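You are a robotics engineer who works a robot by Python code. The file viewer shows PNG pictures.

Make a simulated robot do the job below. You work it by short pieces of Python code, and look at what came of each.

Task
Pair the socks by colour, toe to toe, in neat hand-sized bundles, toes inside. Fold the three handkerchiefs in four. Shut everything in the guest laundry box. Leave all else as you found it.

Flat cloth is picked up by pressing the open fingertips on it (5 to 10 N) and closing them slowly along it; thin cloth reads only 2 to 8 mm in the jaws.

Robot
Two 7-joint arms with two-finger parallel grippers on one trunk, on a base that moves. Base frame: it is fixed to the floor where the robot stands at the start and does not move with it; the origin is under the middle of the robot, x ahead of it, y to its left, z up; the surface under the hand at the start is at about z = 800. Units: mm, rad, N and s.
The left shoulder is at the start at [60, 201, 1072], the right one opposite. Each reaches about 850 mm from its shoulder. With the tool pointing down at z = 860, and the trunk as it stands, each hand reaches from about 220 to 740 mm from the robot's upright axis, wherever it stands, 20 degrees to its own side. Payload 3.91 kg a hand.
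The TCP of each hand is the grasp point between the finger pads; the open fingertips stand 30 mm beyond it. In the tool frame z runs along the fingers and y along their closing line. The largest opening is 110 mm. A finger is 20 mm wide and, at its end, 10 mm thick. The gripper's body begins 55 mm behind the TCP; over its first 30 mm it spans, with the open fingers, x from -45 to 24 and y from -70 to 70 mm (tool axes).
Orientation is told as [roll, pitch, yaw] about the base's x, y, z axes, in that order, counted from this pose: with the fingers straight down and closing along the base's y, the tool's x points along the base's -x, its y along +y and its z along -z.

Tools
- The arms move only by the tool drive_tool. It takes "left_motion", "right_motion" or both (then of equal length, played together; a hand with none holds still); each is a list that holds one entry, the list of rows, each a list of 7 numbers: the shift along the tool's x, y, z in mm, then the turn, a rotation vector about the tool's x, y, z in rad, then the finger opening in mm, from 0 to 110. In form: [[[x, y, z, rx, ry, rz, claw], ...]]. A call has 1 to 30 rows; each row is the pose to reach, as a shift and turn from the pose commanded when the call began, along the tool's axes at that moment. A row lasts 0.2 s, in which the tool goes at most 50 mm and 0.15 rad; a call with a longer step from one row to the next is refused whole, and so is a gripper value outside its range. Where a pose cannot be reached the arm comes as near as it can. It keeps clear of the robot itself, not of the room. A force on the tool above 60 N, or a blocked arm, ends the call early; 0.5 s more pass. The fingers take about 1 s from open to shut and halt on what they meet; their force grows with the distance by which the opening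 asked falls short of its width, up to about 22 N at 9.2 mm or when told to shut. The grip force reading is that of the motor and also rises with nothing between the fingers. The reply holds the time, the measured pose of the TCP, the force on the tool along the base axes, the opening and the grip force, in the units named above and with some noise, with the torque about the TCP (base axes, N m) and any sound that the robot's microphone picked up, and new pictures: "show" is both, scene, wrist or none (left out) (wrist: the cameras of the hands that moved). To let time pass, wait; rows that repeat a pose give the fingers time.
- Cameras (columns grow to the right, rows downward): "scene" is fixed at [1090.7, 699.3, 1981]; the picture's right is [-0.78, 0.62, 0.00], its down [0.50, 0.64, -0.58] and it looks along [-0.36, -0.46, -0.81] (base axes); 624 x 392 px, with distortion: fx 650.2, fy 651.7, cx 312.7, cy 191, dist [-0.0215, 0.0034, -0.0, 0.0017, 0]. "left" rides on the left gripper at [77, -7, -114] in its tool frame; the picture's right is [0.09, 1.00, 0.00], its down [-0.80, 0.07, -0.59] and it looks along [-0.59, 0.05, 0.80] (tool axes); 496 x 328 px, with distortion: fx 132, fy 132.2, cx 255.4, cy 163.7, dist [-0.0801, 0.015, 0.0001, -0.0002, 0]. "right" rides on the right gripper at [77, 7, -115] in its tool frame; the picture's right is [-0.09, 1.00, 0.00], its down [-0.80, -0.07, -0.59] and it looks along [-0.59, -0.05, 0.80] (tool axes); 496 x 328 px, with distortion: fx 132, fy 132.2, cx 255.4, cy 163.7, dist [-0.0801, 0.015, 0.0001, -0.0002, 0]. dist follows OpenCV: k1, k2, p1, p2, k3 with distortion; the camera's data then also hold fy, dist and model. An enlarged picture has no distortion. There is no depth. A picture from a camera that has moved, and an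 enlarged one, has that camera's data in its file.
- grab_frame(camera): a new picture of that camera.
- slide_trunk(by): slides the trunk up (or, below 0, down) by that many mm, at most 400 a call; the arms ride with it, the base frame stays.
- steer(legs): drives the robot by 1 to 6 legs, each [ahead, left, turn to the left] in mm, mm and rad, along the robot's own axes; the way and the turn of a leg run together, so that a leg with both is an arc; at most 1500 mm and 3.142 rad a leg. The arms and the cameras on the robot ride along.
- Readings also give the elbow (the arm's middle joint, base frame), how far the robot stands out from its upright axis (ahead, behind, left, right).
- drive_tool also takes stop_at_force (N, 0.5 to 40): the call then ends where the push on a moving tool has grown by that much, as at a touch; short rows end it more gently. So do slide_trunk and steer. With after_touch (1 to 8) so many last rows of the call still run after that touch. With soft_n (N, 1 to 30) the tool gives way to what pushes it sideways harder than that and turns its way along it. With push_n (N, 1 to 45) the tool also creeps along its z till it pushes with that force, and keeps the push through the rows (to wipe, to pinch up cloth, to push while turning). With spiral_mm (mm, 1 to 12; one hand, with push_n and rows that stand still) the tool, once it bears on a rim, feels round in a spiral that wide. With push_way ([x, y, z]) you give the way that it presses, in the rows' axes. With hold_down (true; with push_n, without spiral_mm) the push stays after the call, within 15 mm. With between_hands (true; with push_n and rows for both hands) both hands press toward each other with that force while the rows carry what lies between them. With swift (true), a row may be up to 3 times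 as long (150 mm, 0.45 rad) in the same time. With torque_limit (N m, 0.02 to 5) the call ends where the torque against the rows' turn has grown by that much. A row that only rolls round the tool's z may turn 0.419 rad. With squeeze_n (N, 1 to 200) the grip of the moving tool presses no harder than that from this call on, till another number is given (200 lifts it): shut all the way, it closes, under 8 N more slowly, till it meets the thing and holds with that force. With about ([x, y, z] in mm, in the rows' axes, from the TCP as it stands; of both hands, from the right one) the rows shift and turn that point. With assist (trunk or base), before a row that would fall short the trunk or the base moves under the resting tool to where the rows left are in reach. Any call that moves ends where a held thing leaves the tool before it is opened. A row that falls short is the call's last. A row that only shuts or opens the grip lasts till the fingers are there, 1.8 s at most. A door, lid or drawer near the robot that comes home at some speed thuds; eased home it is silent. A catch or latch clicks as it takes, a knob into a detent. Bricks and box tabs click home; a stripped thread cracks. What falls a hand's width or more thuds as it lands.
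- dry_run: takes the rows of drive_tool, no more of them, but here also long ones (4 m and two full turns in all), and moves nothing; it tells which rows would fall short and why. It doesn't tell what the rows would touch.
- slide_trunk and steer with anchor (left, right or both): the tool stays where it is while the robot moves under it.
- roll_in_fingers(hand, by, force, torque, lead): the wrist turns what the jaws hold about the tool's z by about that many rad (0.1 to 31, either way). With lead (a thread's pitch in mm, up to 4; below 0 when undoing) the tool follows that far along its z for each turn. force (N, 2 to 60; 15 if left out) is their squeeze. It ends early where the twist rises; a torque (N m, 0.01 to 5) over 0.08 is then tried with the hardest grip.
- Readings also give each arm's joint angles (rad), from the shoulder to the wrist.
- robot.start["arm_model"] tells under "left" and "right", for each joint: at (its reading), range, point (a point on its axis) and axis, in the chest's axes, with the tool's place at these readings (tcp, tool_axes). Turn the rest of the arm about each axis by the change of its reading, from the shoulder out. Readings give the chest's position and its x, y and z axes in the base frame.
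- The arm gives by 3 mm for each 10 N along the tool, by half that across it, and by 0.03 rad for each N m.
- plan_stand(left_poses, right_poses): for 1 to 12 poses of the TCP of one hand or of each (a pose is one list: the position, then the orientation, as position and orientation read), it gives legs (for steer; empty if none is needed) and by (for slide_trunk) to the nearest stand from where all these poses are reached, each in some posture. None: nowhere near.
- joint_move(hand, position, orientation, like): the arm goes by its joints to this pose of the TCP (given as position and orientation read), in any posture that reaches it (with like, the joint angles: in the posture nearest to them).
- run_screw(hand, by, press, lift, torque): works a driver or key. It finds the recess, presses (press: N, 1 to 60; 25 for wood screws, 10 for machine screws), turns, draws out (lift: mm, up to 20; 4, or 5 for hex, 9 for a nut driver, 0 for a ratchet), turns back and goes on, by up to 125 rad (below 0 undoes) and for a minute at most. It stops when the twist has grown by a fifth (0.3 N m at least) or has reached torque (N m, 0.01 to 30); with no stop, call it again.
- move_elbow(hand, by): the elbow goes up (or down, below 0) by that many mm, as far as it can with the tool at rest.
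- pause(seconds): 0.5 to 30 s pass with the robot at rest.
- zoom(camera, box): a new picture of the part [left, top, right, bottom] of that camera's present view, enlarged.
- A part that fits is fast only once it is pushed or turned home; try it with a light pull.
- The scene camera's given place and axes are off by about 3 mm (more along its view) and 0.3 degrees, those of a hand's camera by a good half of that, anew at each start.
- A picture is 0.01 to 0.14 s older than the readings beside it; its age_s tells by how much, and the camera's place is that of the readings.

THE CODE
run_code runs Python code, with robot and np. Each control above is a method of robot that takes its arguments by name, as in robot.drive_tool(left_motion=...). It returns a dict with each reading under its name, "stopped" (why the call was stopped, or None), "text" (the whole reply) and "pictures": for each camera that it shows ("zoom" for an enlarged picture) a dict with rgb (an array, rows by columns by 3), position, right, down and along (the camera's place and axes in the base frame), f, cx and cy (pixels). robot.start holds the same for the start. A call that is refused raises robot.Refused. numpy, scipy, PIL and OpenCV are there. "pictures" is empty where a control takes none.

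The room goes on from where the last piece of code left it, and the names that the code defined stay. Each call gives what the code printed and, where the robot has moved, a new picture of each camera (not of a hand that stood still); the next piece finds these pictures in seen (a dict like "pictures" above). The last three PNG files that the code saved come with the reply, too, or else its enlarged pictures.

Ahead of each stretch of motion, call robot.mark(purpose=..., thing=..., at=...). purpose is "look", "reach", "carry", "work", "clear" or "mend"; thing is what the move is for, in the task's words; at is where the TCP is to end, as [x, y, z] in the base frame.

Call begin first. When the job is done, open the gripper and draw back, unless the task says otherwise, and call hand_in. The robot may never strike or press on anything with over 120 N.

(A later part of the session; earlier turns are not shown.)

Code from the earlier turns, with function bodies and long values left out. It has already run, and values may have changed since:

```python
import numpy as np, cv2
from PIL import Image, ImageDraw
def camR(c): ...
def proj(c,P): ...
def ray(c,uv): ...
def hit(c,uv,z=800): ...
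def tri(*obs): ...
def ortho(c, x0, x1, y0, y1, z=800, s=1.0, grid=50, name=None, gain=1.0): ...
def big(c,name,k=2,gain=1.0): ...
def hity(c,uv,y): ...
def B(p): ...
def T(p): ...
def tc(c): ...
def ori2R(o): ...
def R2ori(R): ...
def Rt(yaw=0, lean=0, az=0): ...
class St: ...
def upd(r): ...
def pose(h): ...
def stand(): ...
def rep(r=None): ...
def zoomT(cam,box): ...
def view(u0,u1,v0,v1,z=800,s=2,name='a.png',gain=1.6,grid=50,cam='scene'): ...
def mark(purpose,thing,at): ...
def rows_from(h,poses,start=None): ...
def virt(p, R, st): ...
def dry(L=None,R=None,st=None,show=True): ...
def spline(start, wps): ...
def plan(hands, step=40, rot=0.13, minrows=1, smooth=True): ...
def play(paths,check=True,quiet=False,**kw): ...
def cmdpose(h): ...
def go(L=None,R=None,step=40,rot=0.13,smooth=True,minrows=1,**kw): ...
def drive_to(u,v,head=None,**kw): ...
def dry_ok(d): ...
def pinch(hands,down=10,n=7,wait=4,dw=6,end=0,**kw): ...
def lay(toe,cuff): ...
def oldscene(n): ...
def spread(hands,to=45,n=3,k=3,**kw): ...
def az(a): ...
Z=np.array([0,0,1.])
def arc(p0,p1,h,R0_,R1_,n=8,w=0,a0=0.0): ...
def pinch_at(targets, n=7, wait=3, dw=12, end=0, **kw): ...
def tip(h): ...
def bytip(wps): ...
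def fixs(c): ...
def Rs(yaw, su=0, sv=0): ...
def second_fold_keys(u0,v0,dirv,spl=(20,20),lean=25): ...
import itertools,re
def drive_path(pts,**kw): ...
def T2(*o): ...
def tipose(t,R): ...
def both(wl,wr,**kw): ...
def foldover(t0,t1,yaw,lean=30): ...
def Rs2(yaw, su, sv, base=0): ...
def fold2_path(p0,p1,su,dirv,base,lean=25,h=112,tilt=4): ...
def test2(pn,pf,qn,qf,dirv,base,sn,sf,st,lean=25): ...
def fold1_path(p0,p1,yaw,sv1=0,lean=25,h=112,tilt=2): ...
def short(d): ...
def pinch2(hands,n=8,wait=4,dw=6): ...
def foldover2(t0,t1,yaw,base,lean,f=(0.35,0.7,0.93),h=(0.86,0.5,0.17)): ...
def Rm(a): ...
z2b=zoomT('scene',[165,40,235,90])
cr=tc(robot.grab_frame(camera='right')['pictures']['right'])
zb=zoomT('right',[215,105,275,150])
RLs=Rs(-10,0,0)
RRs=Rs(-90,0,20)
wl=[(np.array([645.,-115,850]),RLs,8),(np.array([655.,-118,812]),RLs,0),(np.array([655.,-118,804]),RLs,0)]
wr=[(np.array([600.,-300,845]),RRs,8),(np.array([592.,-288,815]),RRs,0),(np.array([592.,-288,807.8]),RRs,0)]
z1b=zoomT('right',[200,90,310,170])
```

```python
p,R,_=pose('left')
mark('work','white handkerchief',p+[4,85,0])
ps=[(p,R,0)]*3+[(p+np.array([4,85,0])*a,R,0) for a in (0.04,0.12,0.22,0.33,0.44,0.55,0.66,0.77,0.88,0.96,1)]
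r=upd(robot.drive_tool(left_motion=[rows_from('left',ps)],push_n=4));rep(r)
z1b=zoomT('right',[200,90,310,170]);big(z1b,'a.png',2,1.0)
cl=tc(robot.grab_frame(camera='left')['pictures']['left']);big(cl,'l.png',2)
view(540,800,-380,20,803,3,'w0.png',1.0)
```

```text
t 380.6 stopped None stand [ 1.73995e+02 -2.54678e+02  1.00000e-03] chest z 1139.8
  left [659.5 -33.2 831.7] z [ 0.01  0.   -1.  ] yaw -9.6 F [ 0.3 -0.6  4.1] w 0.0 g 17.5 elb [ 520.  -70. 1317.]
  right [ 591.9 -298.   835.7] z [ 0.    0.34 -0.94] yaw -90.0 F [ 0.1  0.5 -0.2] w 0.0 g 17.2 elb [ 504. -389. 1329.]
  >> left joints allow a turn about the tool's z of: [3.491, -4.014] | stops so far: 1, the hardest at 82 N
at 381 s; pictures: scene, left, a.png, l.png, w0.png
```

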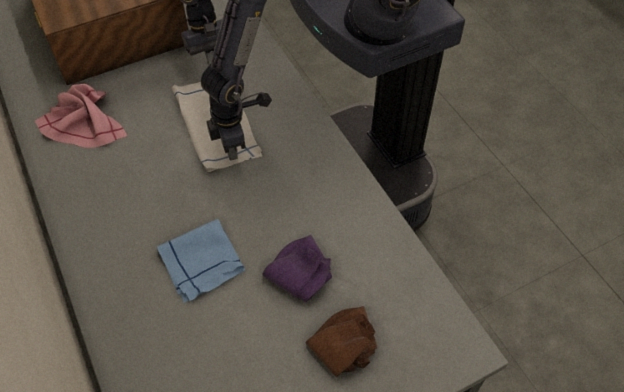

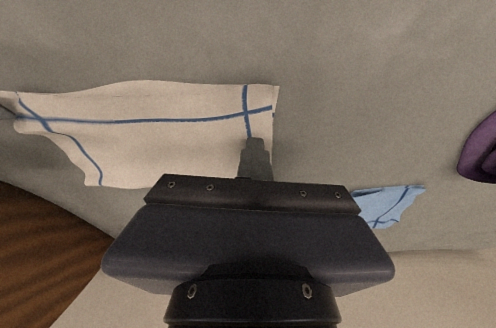

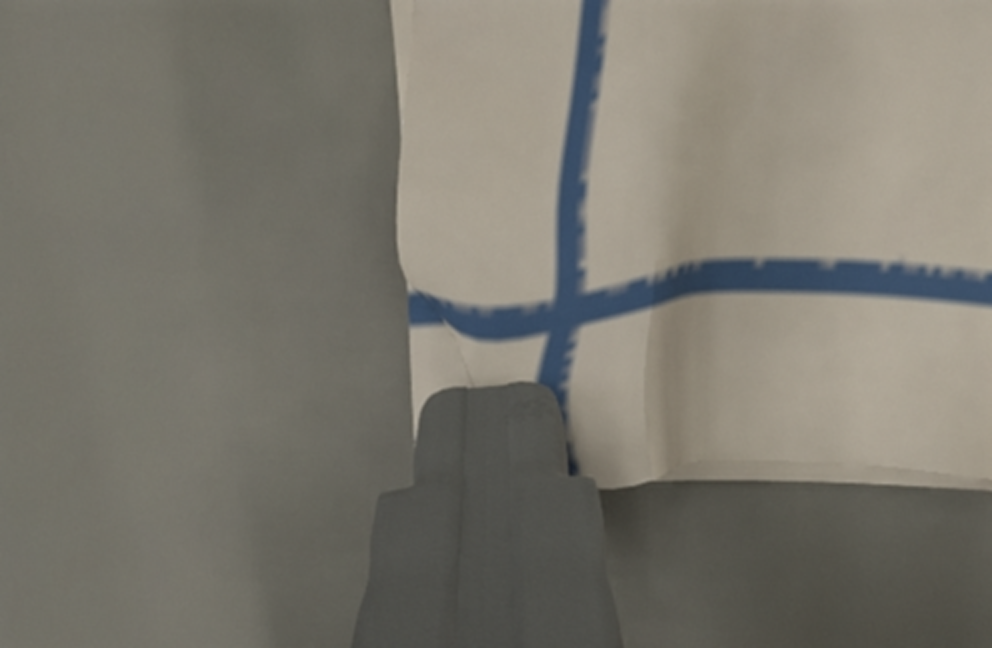

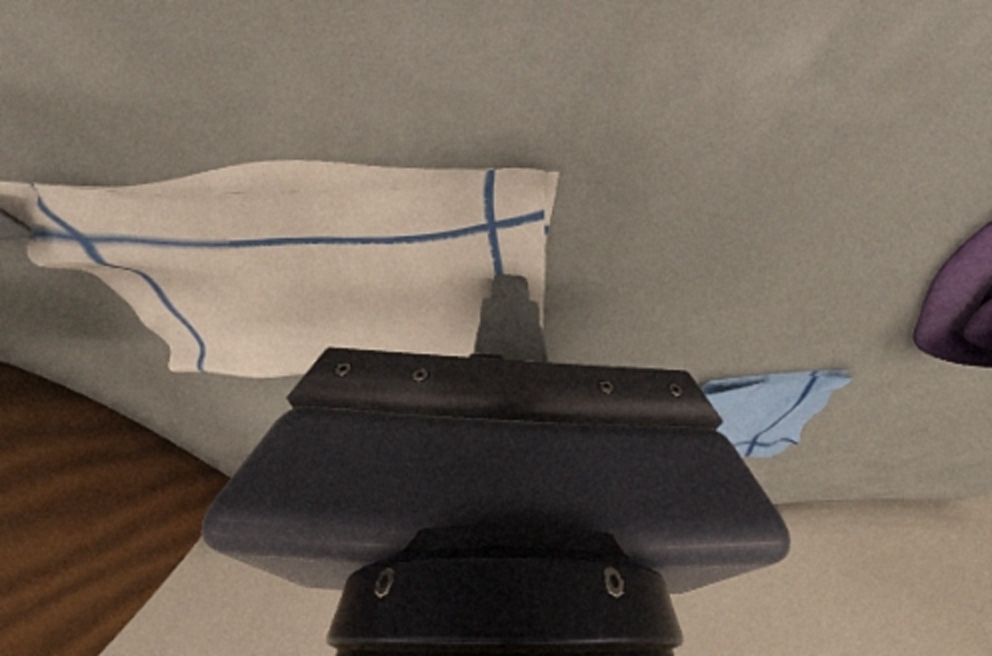

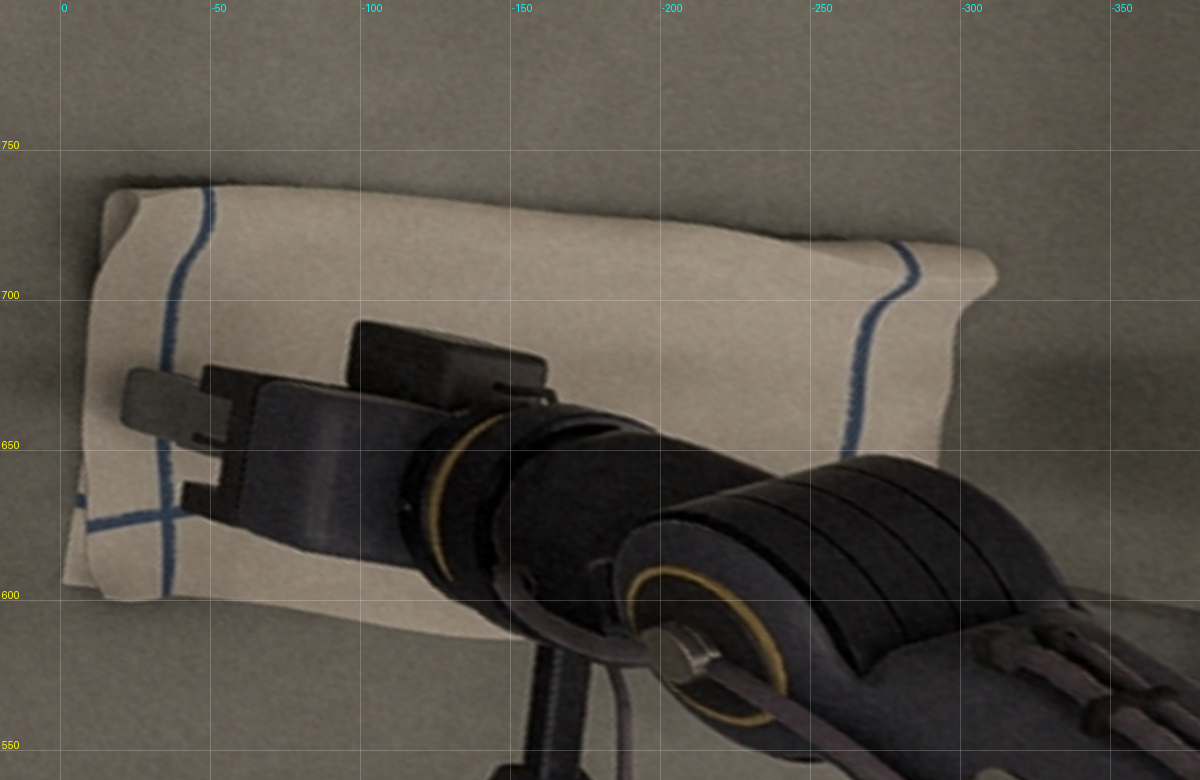

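```python
print([ (k,globals()[k]) for k in ('pn','pf','qn','qf','sn','sf','base') if k in globals()])
pn=np.array([597.,-280,802]);pf=np.array([697.,-288,802]);qn=np.array([617.,-18,812]);qf=np.array([716.,-28,812])
for st in ((180,-26,0.36),(180,-26,0.28),(185,-60,0.3),(174,-100,0.25),(174,-60,0.36),(195,-20,0.3)):
    print(st,test2(pn,pf,qn,qf,1,-4.5,24,21,st))
```

```text
[('pn', array([762., -23., 800.])), ('pf', array([863., -28., 800.])), ('qn', array([775., 219., 810.])), ('qf', array([876., 217., 810.])), ('sn', 28), ('sf', 18)]
(180, -26, 0.36) every row is in reach
(180, -26, 0.28) every row is in reach
(185, -60, 0.3) every row is in reach
(174, -100, 0.25) every row is in reach
(174, -60, 0.36) every row is in reach
(195, -20, 0.3) every row is in reach
at 381 s; pictures: scene
```

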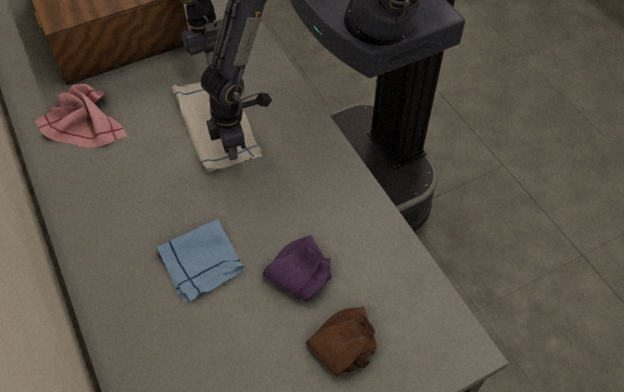

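```python
for st in ((174,-255,0.0),(174,-255,0.25),(174,-200,0.15),(174,-200,0.3),(174,-150,0.2),(174,-150,0.36),(174,-120,0.3)):
    print(st,test2(pn,pf,qn,qf,1,-4.5,24,21,st))
```

```text
(174, -255, 0.0) right: row 5, 6, 7, 8, 9 (row 5: joint 4 at its end (1 is at the shoulder); short by 6.0 mm and 0.017 rad
(174, -255, 0.25) right: row 6, 7, 8, 9 (row 6: the arm is stretched; short by 25.0 mm and 0.052 rad
(174, -200, 0.15) right: row 6, 7, 8, 9 (row 6: the arm is stretched; short by 12.0 mm and 0.017 rad
(174, -200, 0.3) right: row 7, 8, 9 (row 7: joint 4 at its end (1 is at the shoulder); short by 35.0 mm and 0.035 rad
(174, -150, 0.2) right: row 7, 8, 9 (row 7: joint 4 at its end (1 is at the shoulder); short by 22.0 mm and 0.017 rad
(174, -150, 0.36) every row is in reach
(174, -120, 0.3) every row is in reach
at 381 s; pictures: scene
```

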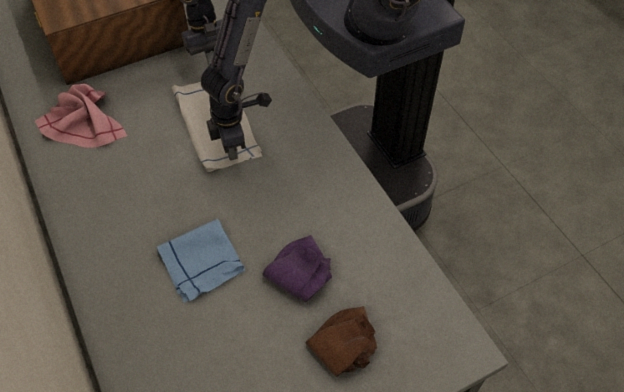

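```python
base=-4.5
Rn=Rs2(0,24,4,base);Rf=Rs2(0,-21,4,base)
mark('reach','white handkerchief',pn+[0,0,95])
tl=tip('left');tr=tip('right')
wl=[(tl+[0,0,12],RLs,0),(np.array([630.,-70,870]),Rs2(-6,10,0,0),14),(np.array([592.,-170,875]),Rs2(0,20,3,base),28),(np.array([588.,-278,865]),Rn,28)]
wr=[(tr+[0,-12,6],RRs,0),(np.array([640.,-310,865]),Rs(-65,-5,12),14),(np.array([700.,-300,880]),Rs2(-20,-18,5,base),28),(np.array([706.,-288,865]),Rf,28)]
r=both(wl,wr,step=[15,40,40,40])
```

```text
t 384.2 stopped None stand [ 1.73995e+02 -2.54678e+02  1.00000e-03] chest z 1140.5
  left [ 574.6 -278.6  891.7] z [ 0.41  0.03 -0.91] yaw -4.6 F [-0.5  0.3 -0.1] w 27.7 g 0.0 elb [ 343. -292. 1355.]
  right [ 716.6 -291.   892.3] z [-0.35  0.09 -0.93] yaw -4.5 F [-0.2  0.4 -0.1] w 28.2 g 0.1 elb [ 533. -358. 1260.]
  >> left joints allow a turn about the tool's z of: [5.061, -3.491] | right joints allow a turn about the tool's z of: [0.698, -3.665] | stops so far: 1, the hardest at 82 N
at 384 s; pictures: scene, right, left
```

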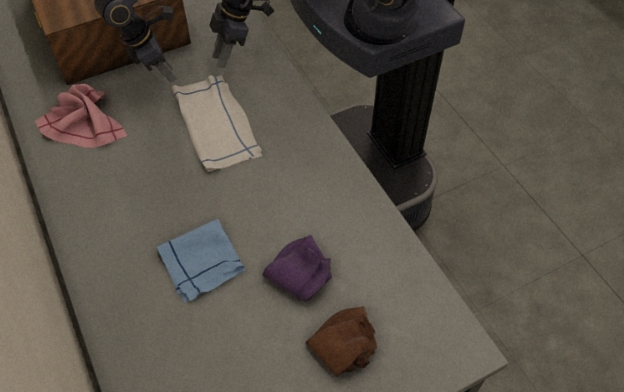

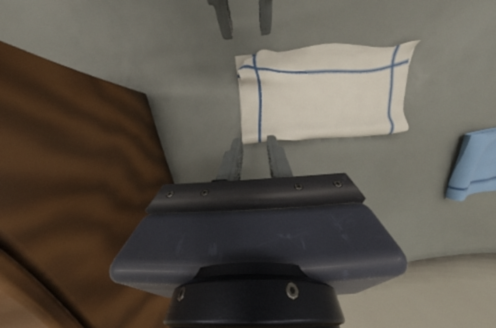

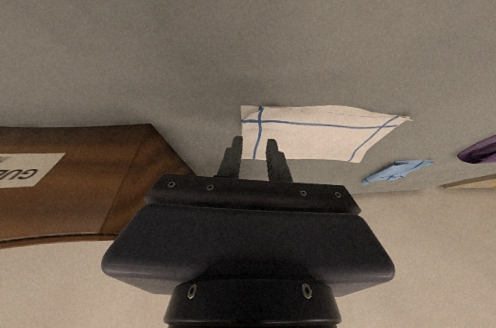

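```python
view(540,780,-340,40,803,3,'w0.png',1.0)
view(550,740,-330,-220,803,4,'a.png',1.0,cam='right')
view(550,740,-330,-220,803,4,'b.png',1.0,cam='left')
a=Image.open('a.png');b=Image.open('b.png');c=Image.new('RGB',(a.width*2,a.height));c.paste(a,(0,0));c.paste(b,(a.width,0));c.save('c.png')
view(540,780,-340,40,803,3,'w1.png',1.0,cam='right')
Image.open('w0.png').save('w2.png');
```

```text
at 384 s; pictures: c.png, w1.png, w2.png
```

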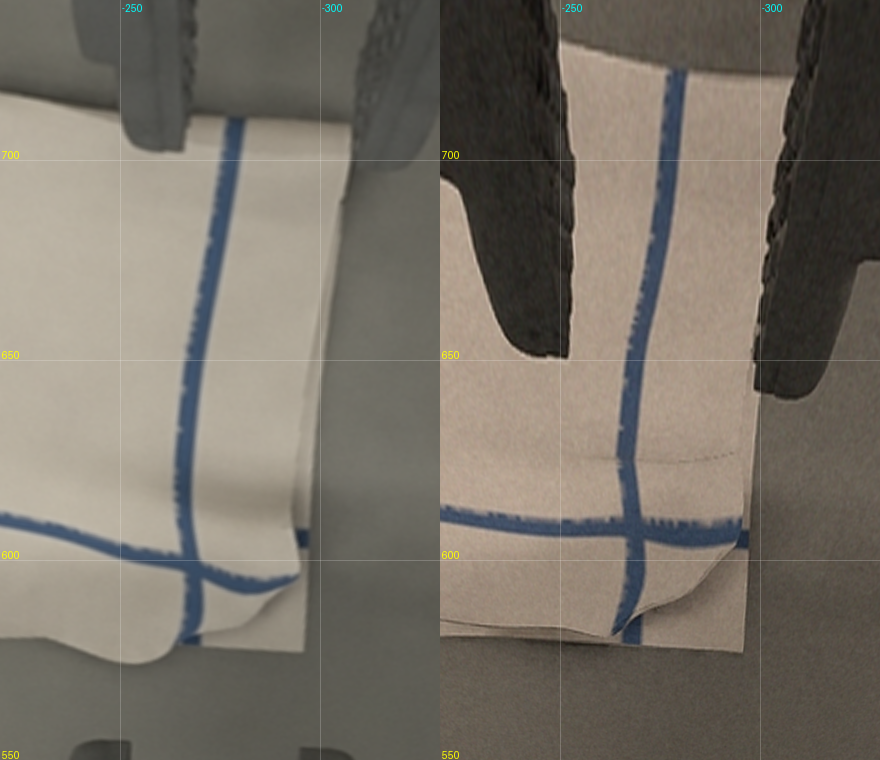

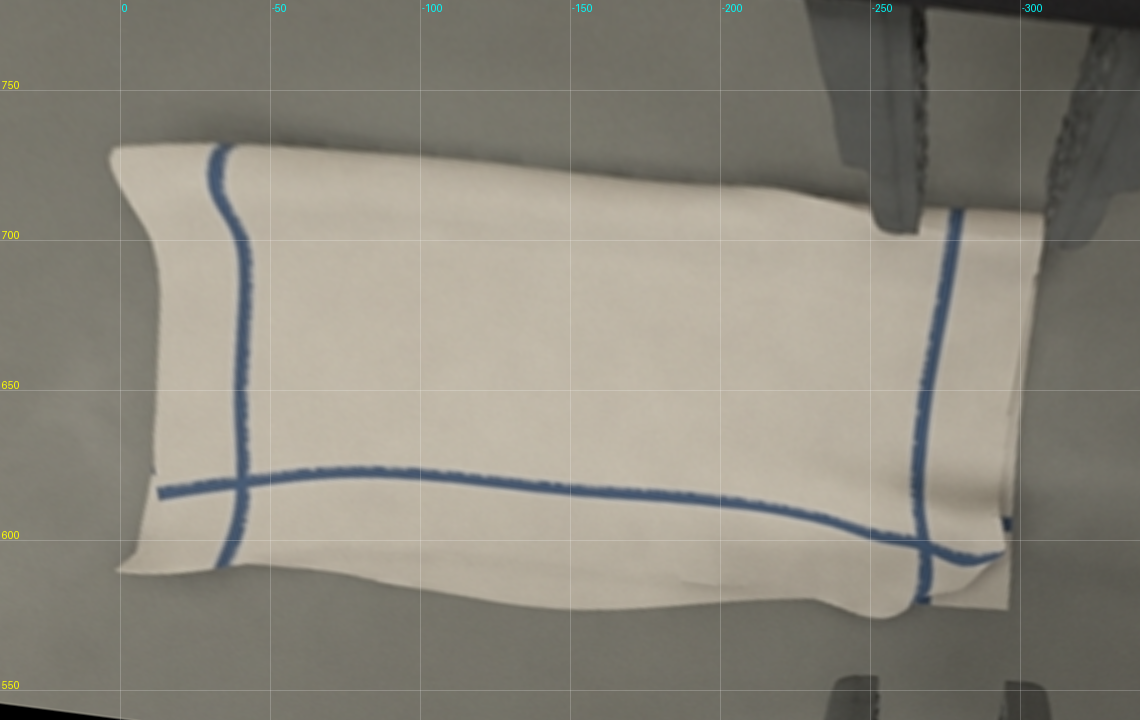

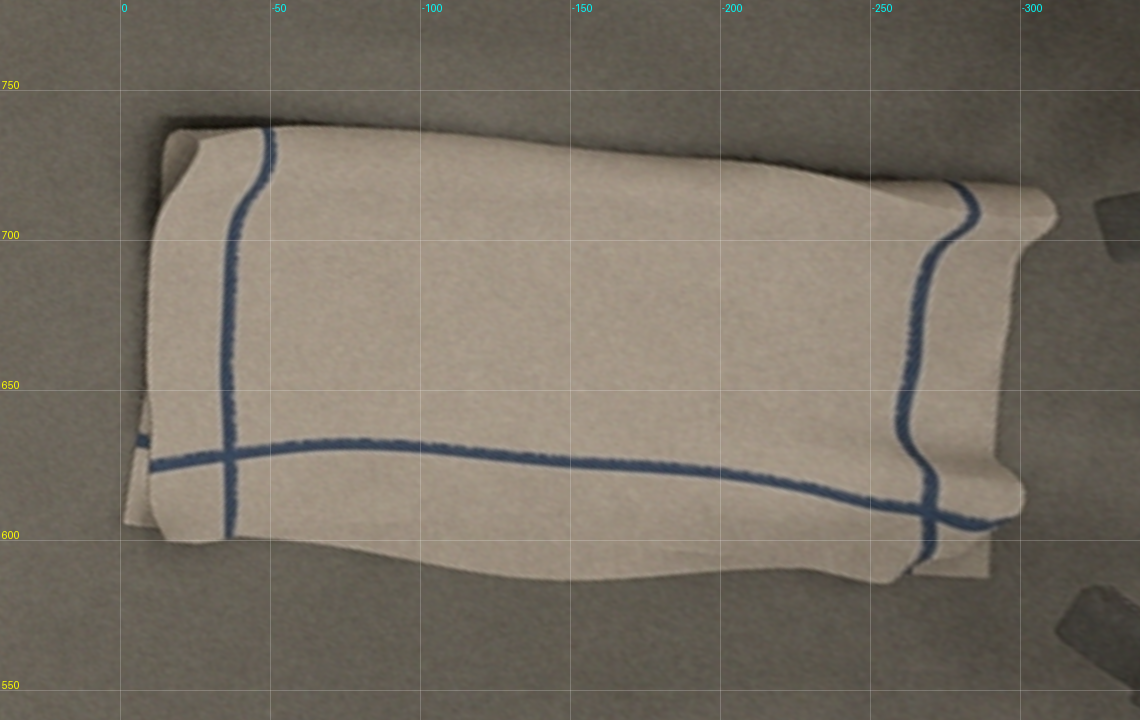

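```python
pn=np.array([594.,-284.5,804.]);pf=np.array([693.,-291,804.]);qn=np.array([614.,-14,812]);qf=np.array([713.,-23,812])
mark('reach','white handkerchief',pose('left')[0])
r=drive_to(180,-75,0.3,anchor='both')
print(St.last['left_joints'] if 'left_joints' in St.last else [k for k in St.last])
print(test2(pn,pf,qn,qf,1,base,24,21,tuple(stand())))
```

```text
t 385.7 stopped None stand [ 1.78782e+02 -2.21657e+02  5.90000e-02] chest z 1140.5
  left [ 574.6 -279.8  891.9] z [ 0.41  0.04 -0.91] yaw -4.6 F [-0.5  0.1 -0.2] w 27.7 g 0.1 elb [ 311. -282. 1336.]
  right [ 716.1 -292.3  893.1] z [-0.35  0.09 -0.93] yaw -4.3 F [-0.2  0.6 -0.2] w 28.2 g 0.1 elb [ 545. -339. 1282.]
  >> stops so far: 1, the hardest at 82 N | cut short: leg 1
['stopped', 'text', 't', 'left_position', 'left_orientation', 'left_force', 'left_moment', 'left_gripper_width', 'left_grip_force', 'left_joint angles', 'left_elbow', 'right_position', 'right_orientation', 'right_force', 'right_moment', 'right_gripper_width', 'right_grip_force', 'right_joint angles', 'right_elbow', 'trunk travel left (down, up)', 'robot x, y, heading', 'stands out', 'chest position', 'chest axes', 'stops so far', 'cut short', 'pictures']
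right: row 6, 7, 8, 9 (row 6: joint 4 at its end (1 is at the shoulder); short by 46.0 mm and 0.087 rad
at 386 s; pictures: scene
```

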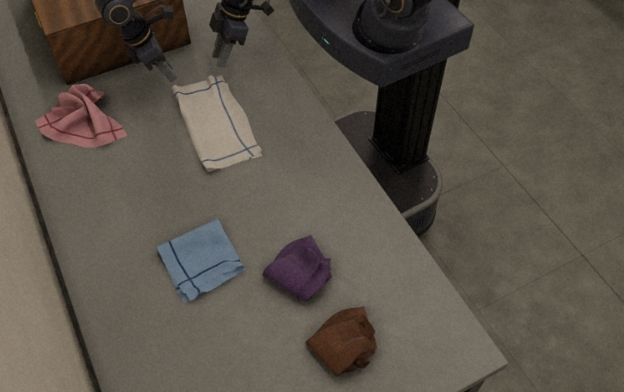

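```python
print(St.last['text'])
am=robot.start['arm_model']
for h in ('left','right'): print(h,[j['range'] for j in am[h]['joints']] if 'joints' in am[h] else am[h])
for st in ((180,-75,0.3),(180,-120,0.3),(180,-26,0.36)):
    print(st,test2(pn,pf,qn,qf,1,base,24,21,st))
```

```text
t: 385.7
left_position: [510.7, -384.3, 891.9]
left_orientation: [0.082, -0.417, -0.306]
left_force: [-0.5, 0.2, -0.2]
left_moment: [-0.01, -0.06, -0.01]
left_gripper_width: 27.7
left_grip_force: 0.1
left_joint angles: [-1.356, 1.295, -0.693, 1.901, 0.705, 0.185, 0.162]
left_elbow: [251.0, -336.0, 1336.0]
right_position: [647.2, -423.6, 893.1]
right_orientation: [0.077, 0.365, -0.239]
right_force: [-0.1, 0.6, -0.2]
right_moment: [-0.07, 0.01, 0.01]
right_gripper_width: 28.2
right_grip_force: 0.1
right_joint angles: [-0.351, 1.239, -0.494, 1.121, 0.297, 1.239, 0.11]
right_elbow: [470.0, -437.0, 1282.0]
trunk travel left (down, up): [-585.0, 5.0]
robot x, y, heading: [133.2, -251.7, -0.133]
stands out: [650.0, 290.0, 290.0, 290.0]
chest position: [134.1, -255.1, 1140.5]
chest axes: [[0.9908, -0.1353, -0.0021], [0.1353, 0.9908, 0.001], [0.0019, -0.0012, 1.0]]
stops so far: 1, the hardest at 82 N
cut short: leg 1
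left {'at': [0.03787, 0.51854, -0.15743, 1.61897, -0.32498, 0.97197, 0.00681], 'range': [[-2.25147, 2.25147], [-1.46608, 2.05949], [-2.56563, 2.56563], [0.03491, 2.6529], [-2.86234, 2.86234], [-2.00713, 2.00713], [-3.00197, 3.00197]], 'point': [[57.9, 145.8, -150.8], [57.6, 201.0, 0.4], [107.6, 232.9, 82.6], [224.3, 307.5, 274.5], [307.0, 307.0, 218.4], [482.6, 305.9, 99.4], [482.8, 306.0, 29.4]], 'axis': [[-0.0021, 0.3425, 0.9395], [-0.0372, 0.9388, -0.3424], [-0.4934, -0.3152, -0.8107], [-0.173, 0.949, -0.2636], [-0.8277, 0.005, 0.5612], [0.0065, 1.0, 0.0007], [-0.003, -0.0007, 1.0]], 'slides': [False, False, False, False, False, False, False], 'tcp': [483.2, 306.1, -105.6], 'tool_axes': [[-1.0, -0.0003, -0.003], [-0.0003, 1.0, 0.0007], [0.003, 0.0007, -1.0]]}
right {'at': [-0.3276, 0.68138, -0.17855, 1.37846, -0.25307, 1.16605, 0.29234], 'range': [[-2.25147, 2.25147], [-1.46608, 2.05949], [-2.56563, 2.56563], [0.03491, 2.6529], [-2.86234, 2.86234], [-2.00713, 2.00713], [-3.00197, 3.00197]], 'point': [[57.9, -146.6, -150.9], [57.6, -201.8, 0.3], [117.9, -209.6, 81.4], [258.6, -227.6, 270.8], [346.6, -201.1, 231.8], [533.6, -144.7, 149.0], [533.8, -144.7, 79.0]], 'axis': [[0.0021, 0.3433, -0.9392], [-0.3225, 0.8893, 0.3243], [0.5946, -0.0763, 0.8004], [-0.1865, 0.9553, 0.2296], [0.8814, 0.2659, -0.3905], [-0.2892, 0.9573, -0.001], [0.0037, 0.0001, -1.0]], 'slides': [False, False, False, False, False, False, False], 'tcp': [534.3, -144.7, -56.0], 'tool_axes': [[-1.0, -0.0011, -0.0037], [-0.0011, 1.0, 0.0001], [0.0037, 0.0001, -1.0]]}
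(180, -75, 0.3) every row is in reach
(180, -120, 0.3) every row is in reach
(180, -26, 0.36) left: row 1, 2, 3, 4 (row 1: the arm would meet the robot's body; short by 126.0 mm and 0.105 rad
at 386 s; pictures: scene
```

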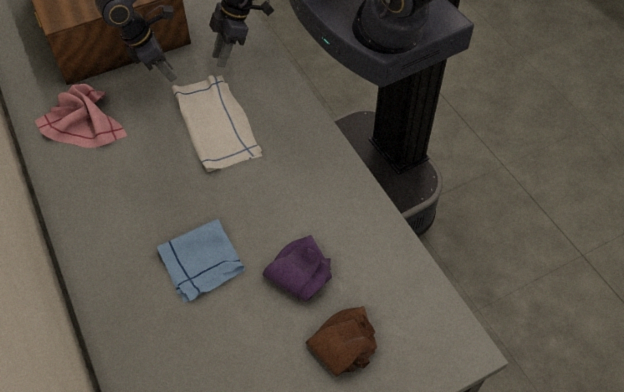

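```python
mark('reach','white handkerchief',pn+[0,0,30])
r=drive_to(180,-112,0.3)
print(test2(pn,pf,qn,qf,1,base,24,21,tuple(stand())))
```

```text
t 387.4 stopped None stand [ 176.432 -115.76     0.294] chest z 1140.5
  left [577.1 -73.2 891.9] z [ 0.39  0.13 -0.91] yaw 9.2 F [-0.3  0.1 -0.2] w 27.7 g 0.1 elb [ 321. -138. 1336.]
  right [717.4 -51.8 893. ] z [-0.36  0.01 -0.93] yaw 9.4 F [-0.1  0.5  0. ] w 28.2 g 0.0 elb [ 563. -138. 1282.]
  >> stops so far: 1, the hardest at 82 N
every row is in reach
at 387 s; pictures: scene, right, left
```

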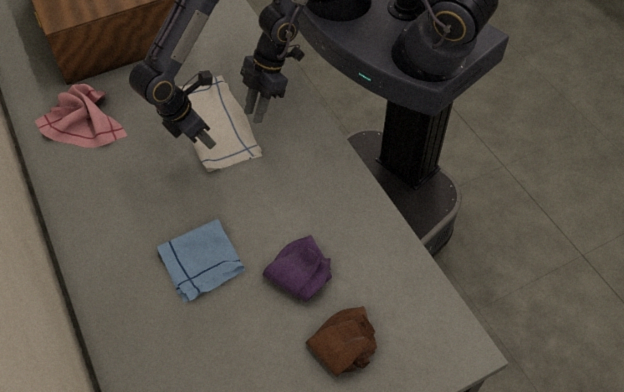

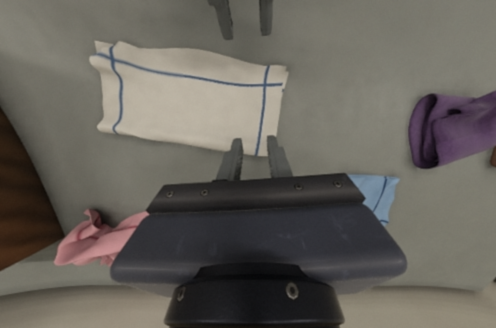

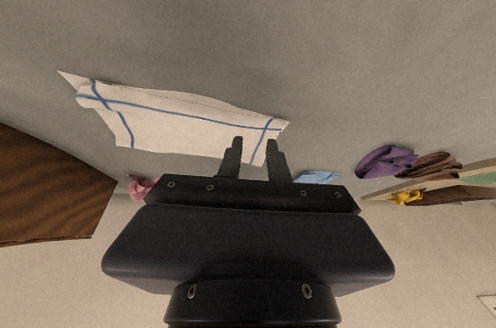

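```python
pn0=np.array([591.,-284.5,809.]);pf0=np.array([696.,-291,809.])
mark('reach','white handkerchief',pn+[-12,0,30])
r=both([(pn0+[-6,25,48],Rn,28),(pn0+[-3,0,14],Rn,28),(pn0,Rn,28)],[(pf0+[6,25,52],Rf,28),(pf0+[3,0,18],Rf,28),(pf0,Rf,28)],step=[42,25,8])
view(550,740,-330,-220,803,4,'a.png',1.0,cam='right')
view(550,740,-330,-220,803,4,'b.png',1.0,cam='left')
a=Image.open('a.png');b=Image.open('b.png');c=Image.new('RGB',(a.width*2,a.height));c.paste(a,(0,0));c.paste(b,(a.width,0));c.save('c.png')
```

```text
t 392.5 stopped None stand [ 176.432 -115.76     0.292] chest z 1140.6
  left [ 578.3 -284.6  836.4] z [ 0.41  0.03 -0.91] yaw -4.5 F [-0.5  0.  -0.3] w 27.7 g 0.1 elb [ 391. -130. 1273.]
  right [ 706.8 -293.1  837. ] z [-0.35  0.1  -0.93] yaw -4.4 F [-0.6  0.3  0.1] w 28.2 g 0.2 elb [ 601. -265. 1283.]
  >> left joints allow a turn about the tool's z of: [4.712, 0.0] | right joints allow a turn about the tool's z of: [0.0, -3.491] | stops so far: 1, the hardest at 82 N
at 392 s; pictures: scene, right, left, a.png, b.png, c.png
```

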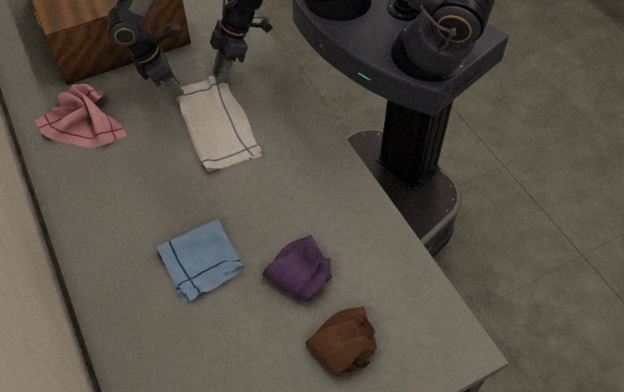

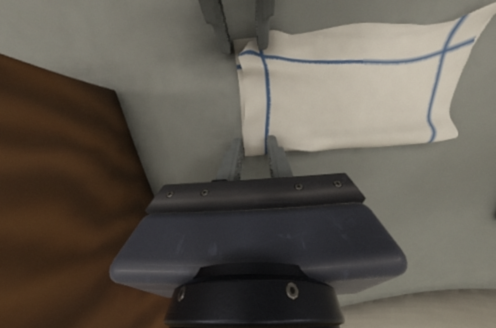

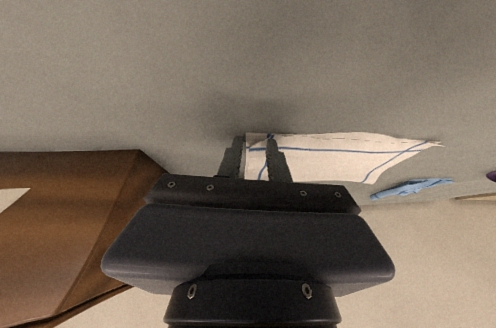

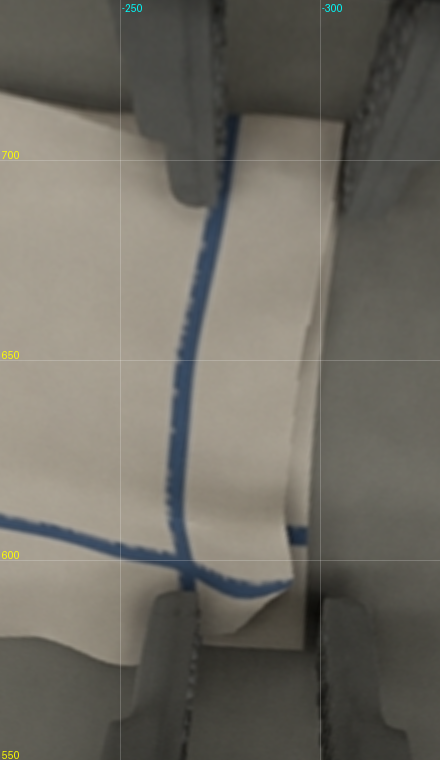

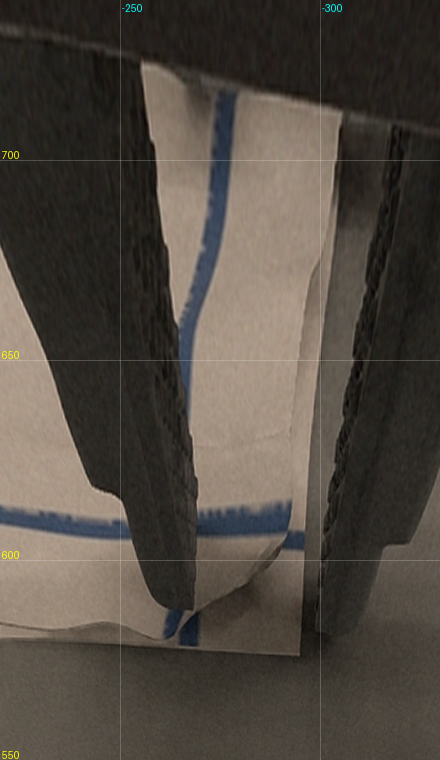

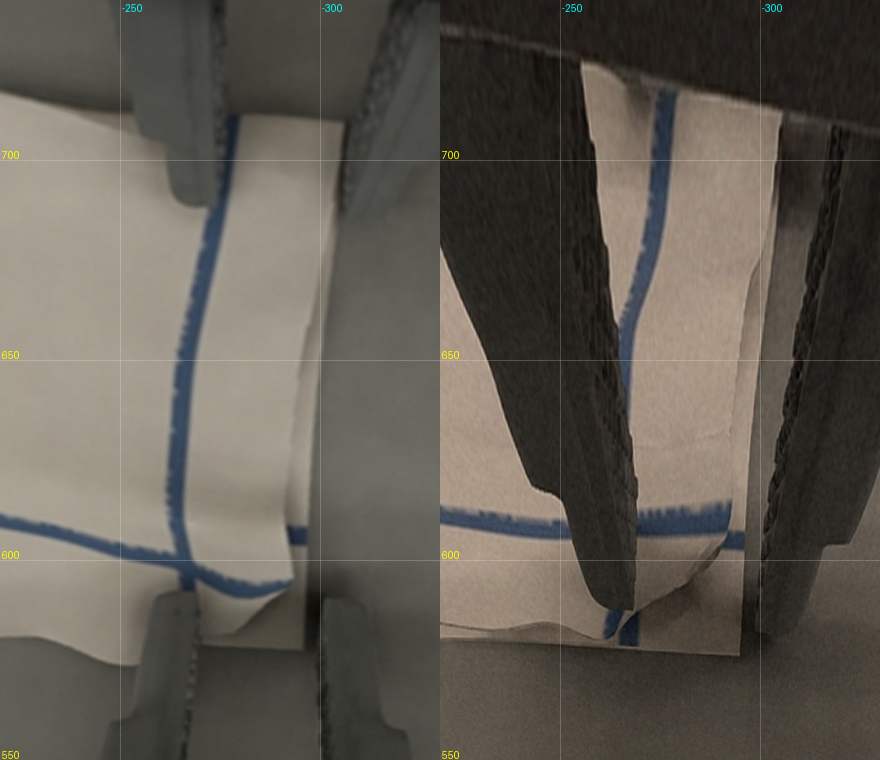

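```python
mark('work','white handkerchief',pn+[-12,0,28])
r=both([(np.array([597.,-284.5,806.8]),Rn,28)],[(np.array([694.,-291,806.5]),Rf,28)],step=8,quiet=True)
r=pinch2(['left','right'],n=6,wait=4,dw=6)
zl=zoomT('left',[215,110,305,170]);zr=zoomT('right',[200,20,320,170])
big(zl,'a.png',2);big(zr,'b.png',2)
print(tip('left'),tip('right'))
```

```text
t 400.4 stopped None stand [ 176.432 -115.76     0.292] chest z 1140.7
  left [ 587.4 -286.6  832.8] z [ 0.42  0.03 -0.91] yaw -4.6 F [-0.8 -0.8  6.2] w 0.0 g 10.7 elb [ 395. -130. 1265.]
  right [ 703.1 -293.6  832.6] z [-0.35  0.08 -0.93] yaw -4.3 F [ 0.5 -0.7  5.6] w 6.7 g 2.5 elb [ 600. -264. 1282.]
  >> left joints allow a turn about the tool's z of: [4.538, -0.175] | right joints allow a turn about the tool's z of: [0.175, -3.665] | stops so far: 1, the hardest at 82 N
['left_mean force: [-0.99, -0.14, 5.83]', 'right_mean force: [0.13, -0.72, 6.02]']
[ 599.86115056 -285.72258668  805.53334966] [ 692.69110841 -291.10357526  804.59478382]
at 400 s; pictures: scene, right, left, a.png, b.png
```

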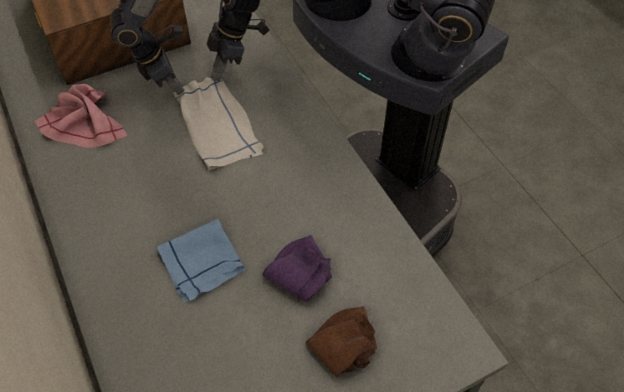

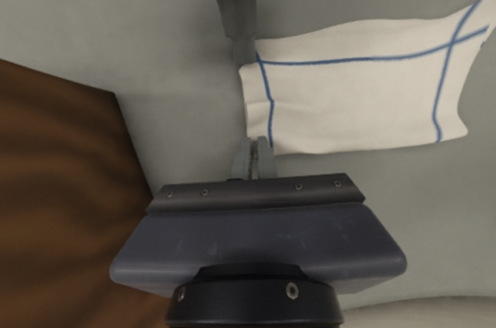

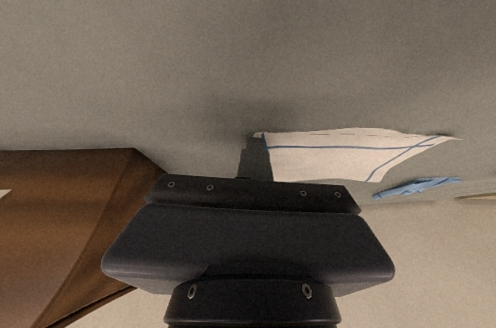

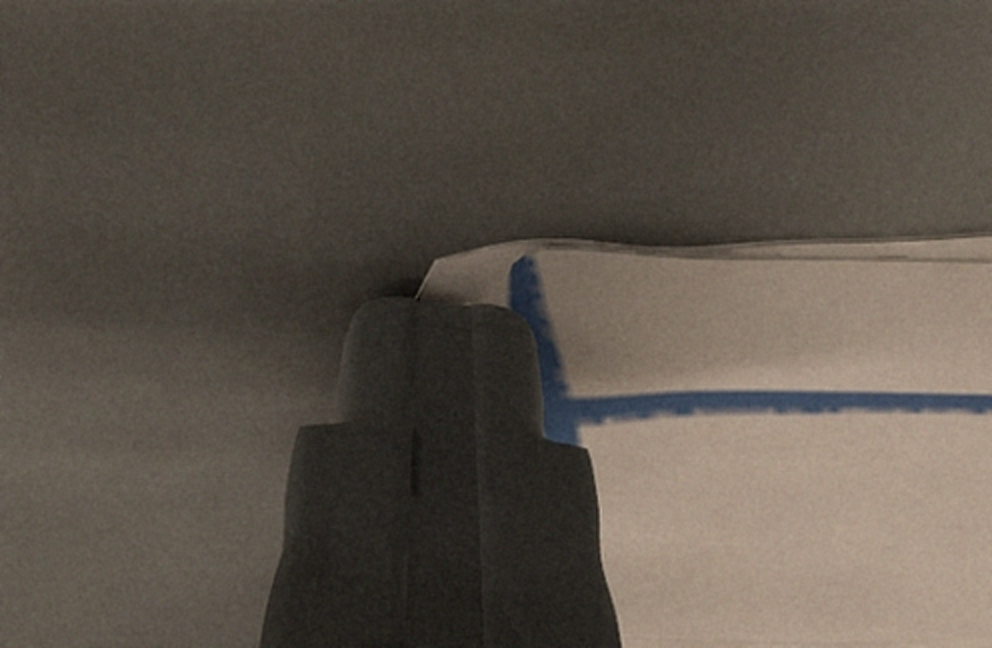

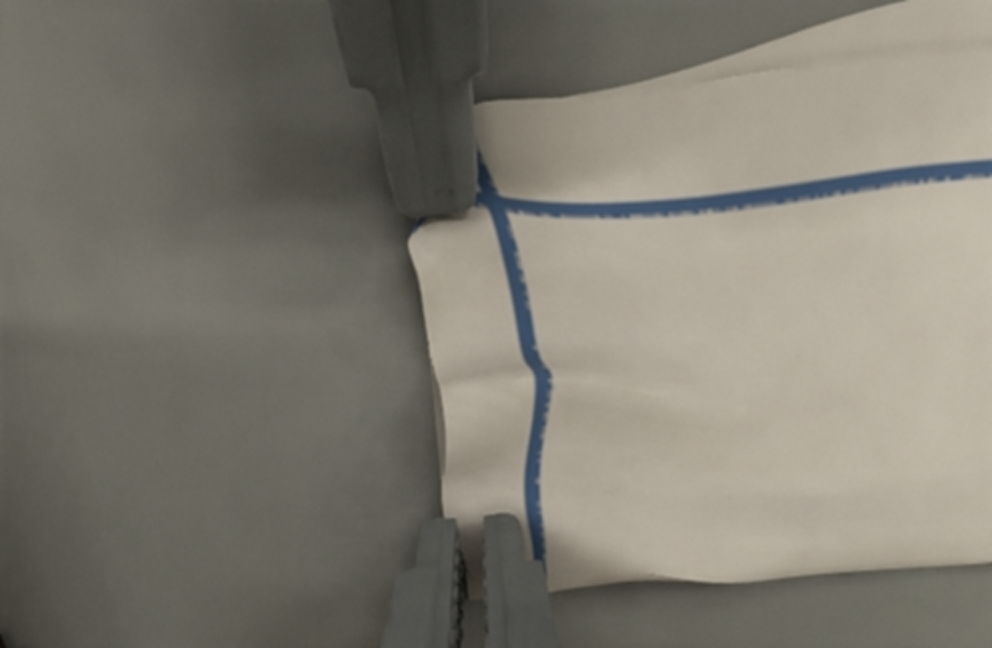

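```python
r=upd(robot.pause(seconds=0.5));rep(r)
view(550,740,-330,-220,803,4,'a.png',1.0,cam='right')
view(550,740,-330,-220,803,4,'b.png',1.0,cam='left')
a=Image.open('a.png');b=Image.open('b.png');c=Image.new('RGB',(a.width*2,a.height));c.paste(a,(0,0));c.paste(b,(a.width,0));c.save('c.png')
zr=zoomT('right',[220,115,290,175]);big(zr,'d.png',2,1.2)
view(540,780,-340,40,803,3,'w2.png',1.0);
```

```text
t 400.9 stopped None stand [ 176.432 -115.76     0.292] chest z 1140.7
  left [ 587.4 -286.6  832.8] z [ 0.42  0.03 -0.91] yaw -4.6 F [-1.  -0.8  6.1] w 0.0 g 11.0 elb [ 395. -130. 1265.]
  right [ 703.1 -293.6  832.6] z [-0.35  0.08 -0.93] yaw -4.3 F [ 0.4 -0.7  5.6] w 6.7 g 1.9 elb [ 600. -264. 1282.]
  >> stops so far: 1, the hardest at 82 N
at 401 s; pictures: scene, c.png, d.png, w2.png
```

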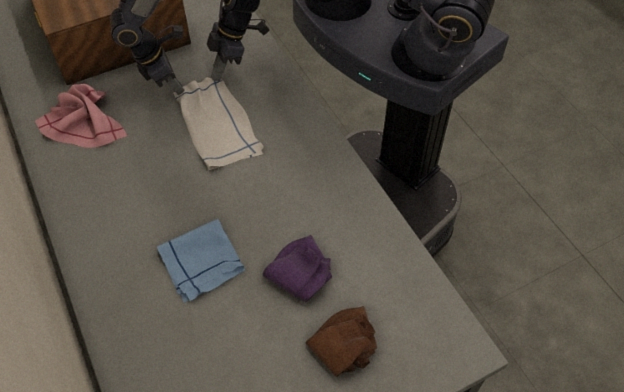

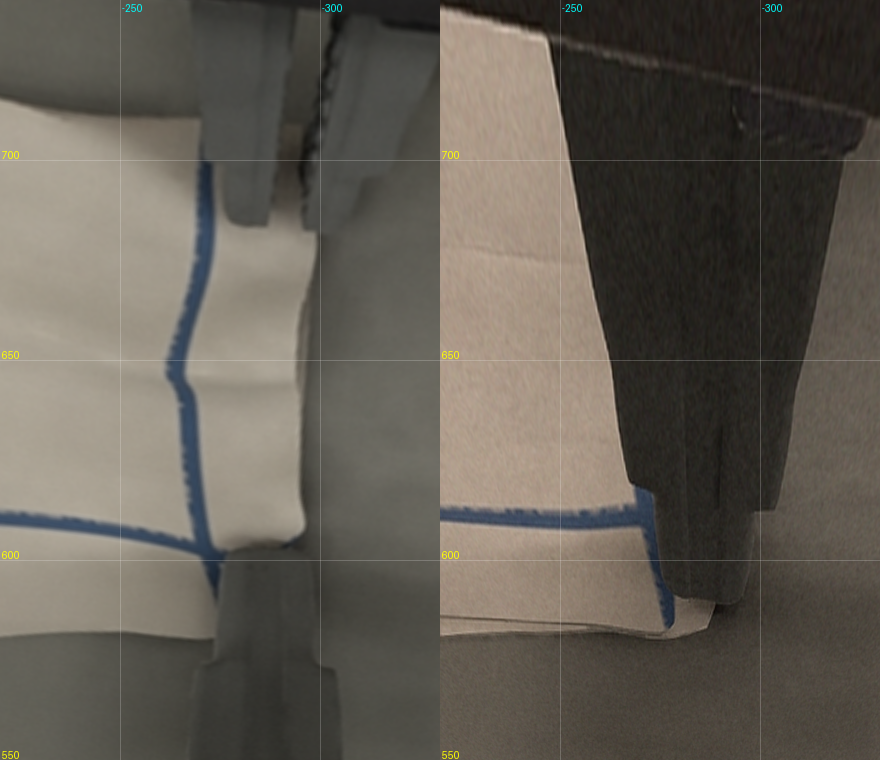

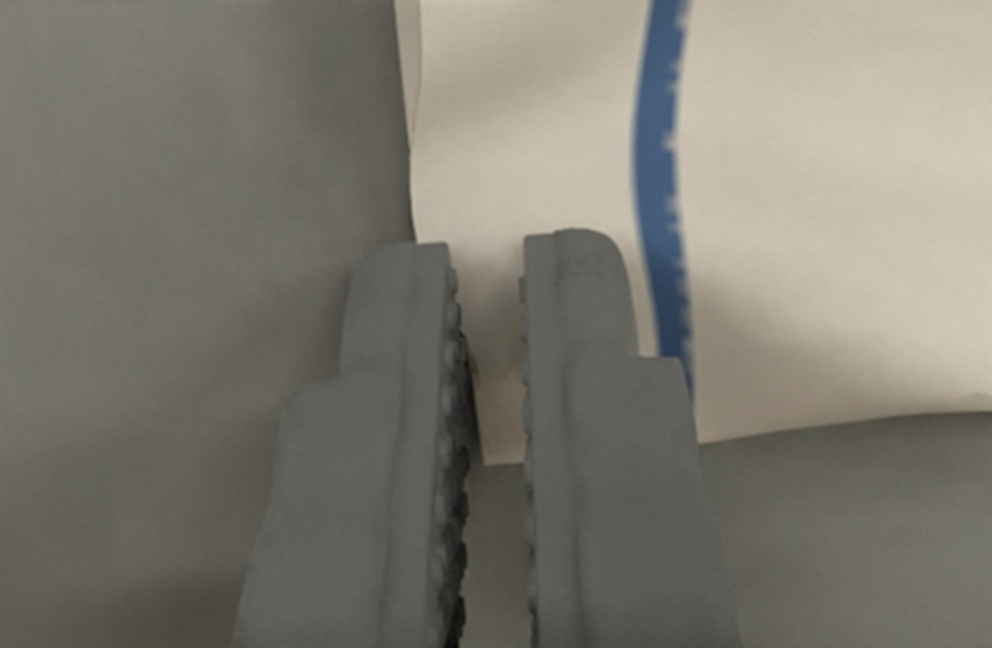

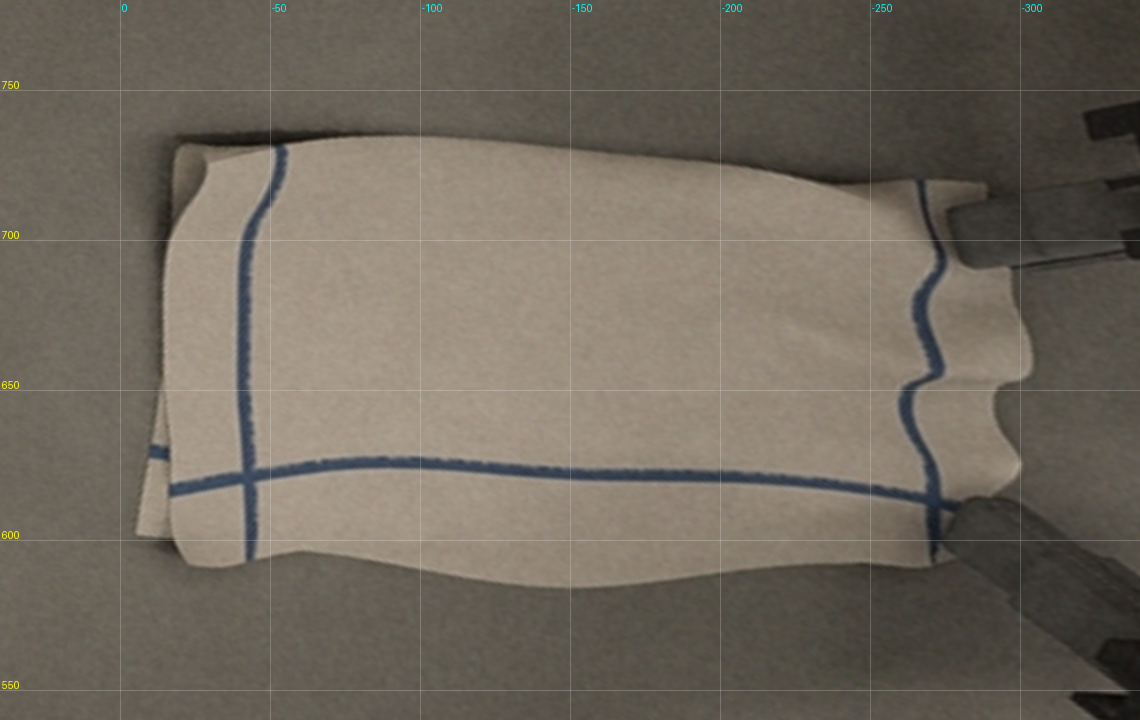

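```python
base=-2.5
pn=np.array([599.,-271,805.]);pf=np.array([693.,-274,805.]);qn=np.array([611.,-32,812]);qf=np.array([705.,-41,812])
def test3(pn,pf,qn,qf,dirv,base,sn,sf,lean=20,w=36,st=None):
    ks=[]
    for p,q,su in ((pn,qn,sn),(pf,qf,-sf)):
        R_=Rs2(0,su,0,base)
        ks.append(bytip([(p+15*Z,R_,w),(p,R_,w)]+fold2_path(p,q,su,dirv,base,lean,h=95,tilt=0)+[(q+[0,26*dirv,4],Rs2(0,su,-dirv*(lean-6),base),18)]))
    L,R=ks if dirv>0 else ks[::-1]
    d=dry(L=L,R=R,st=st,show=False)
    return ' | '.join(re.sub(r'; (no clear|another|the last).*','',l).replace(' hand would fall short','') for l in d['text'].split('\n'))[:220]
for sn,sf in ((24,21),(20,18),(18,16),(16,14),(14,12),(22,10),(10,22)):
    print(sn,sf,test3(pn,pf,qn,qf,1,base,sn,sf))
```

```text
24 21 every row is in reach
20 18 every row is in reach
18 16 every row is in reach
16 14 every row is in reach
14 12 every row is in reach
22 10 every row is in reach
10 22 every row is in reach
at 401 s; pictures: scene
```

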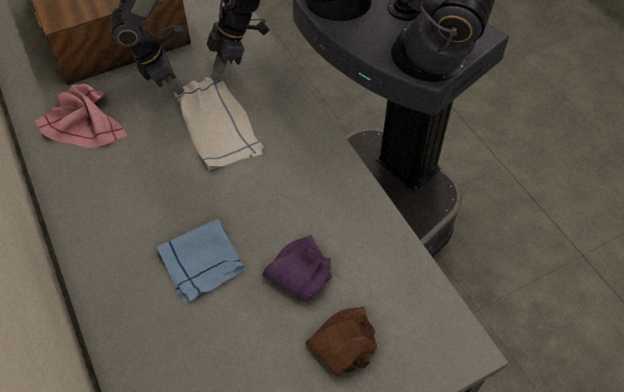

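```python
sn,sf=17,15
Rn=Rs2(0,sn,0,base);Rf=Rs2(0,-sf,0,base)
mark('mend','white handkerchief',pn+[-9,0,29])
r=both([(np.array([598.,-285,815]),Rs2(0,22,3,base),4),(np.array([597.,-273,822]),Rn,36),(np.array([598.,-271,806.3]),Rn,36)],
       [(np.array([694.,-291,815]),Rs2(0,-20,3,base),8),(np.array([696.,-276,826]),Rf,36),(np.array([694.,-274,806]),Rf,36)],step=[8,8,7])
view(550,740,-330,-220,803,4,'a.png',1.0,cam='right')
view(550,740,-330,-220,803,4,'b.png',1.0,cam='left')
a=Image.open('a.png');b=Image.open('b.png');c=Image.new('RGB',(a.width*2,a.height));c.paste(a,(0,0));c.paste(b,(a.width,0));c.save('c.png')
```

```text
t 402.8 stopped None stand [ 176.432 -115.76     0.292] chest z 1140.7
  left [ 587.7 -269.9  833.5] z [ 0.29 -0.01 -0.96] yaw -2.5 F [-0.4  0.1  0.2] w 34.6 g 0.0 elb [ 425.  -94. 1270.]
  right [ 701.8 -274.4  834.4] z [-0.27  0.02 -0.96] yaw -2.6 F [-0.1  0.6  0.3] w 35.0 g 0.1 elb [ 591. -241. 1297.]
  >> left joints allow a turn about the tool's z of: [4.538, -1.396] | right joints allow a turn about the tool's z of: [0.873, -3.665] | stops so far: 1, the hardest at 82 N
at 403 s; pictures: scene, right, left, a.png, b.png, c.png
```

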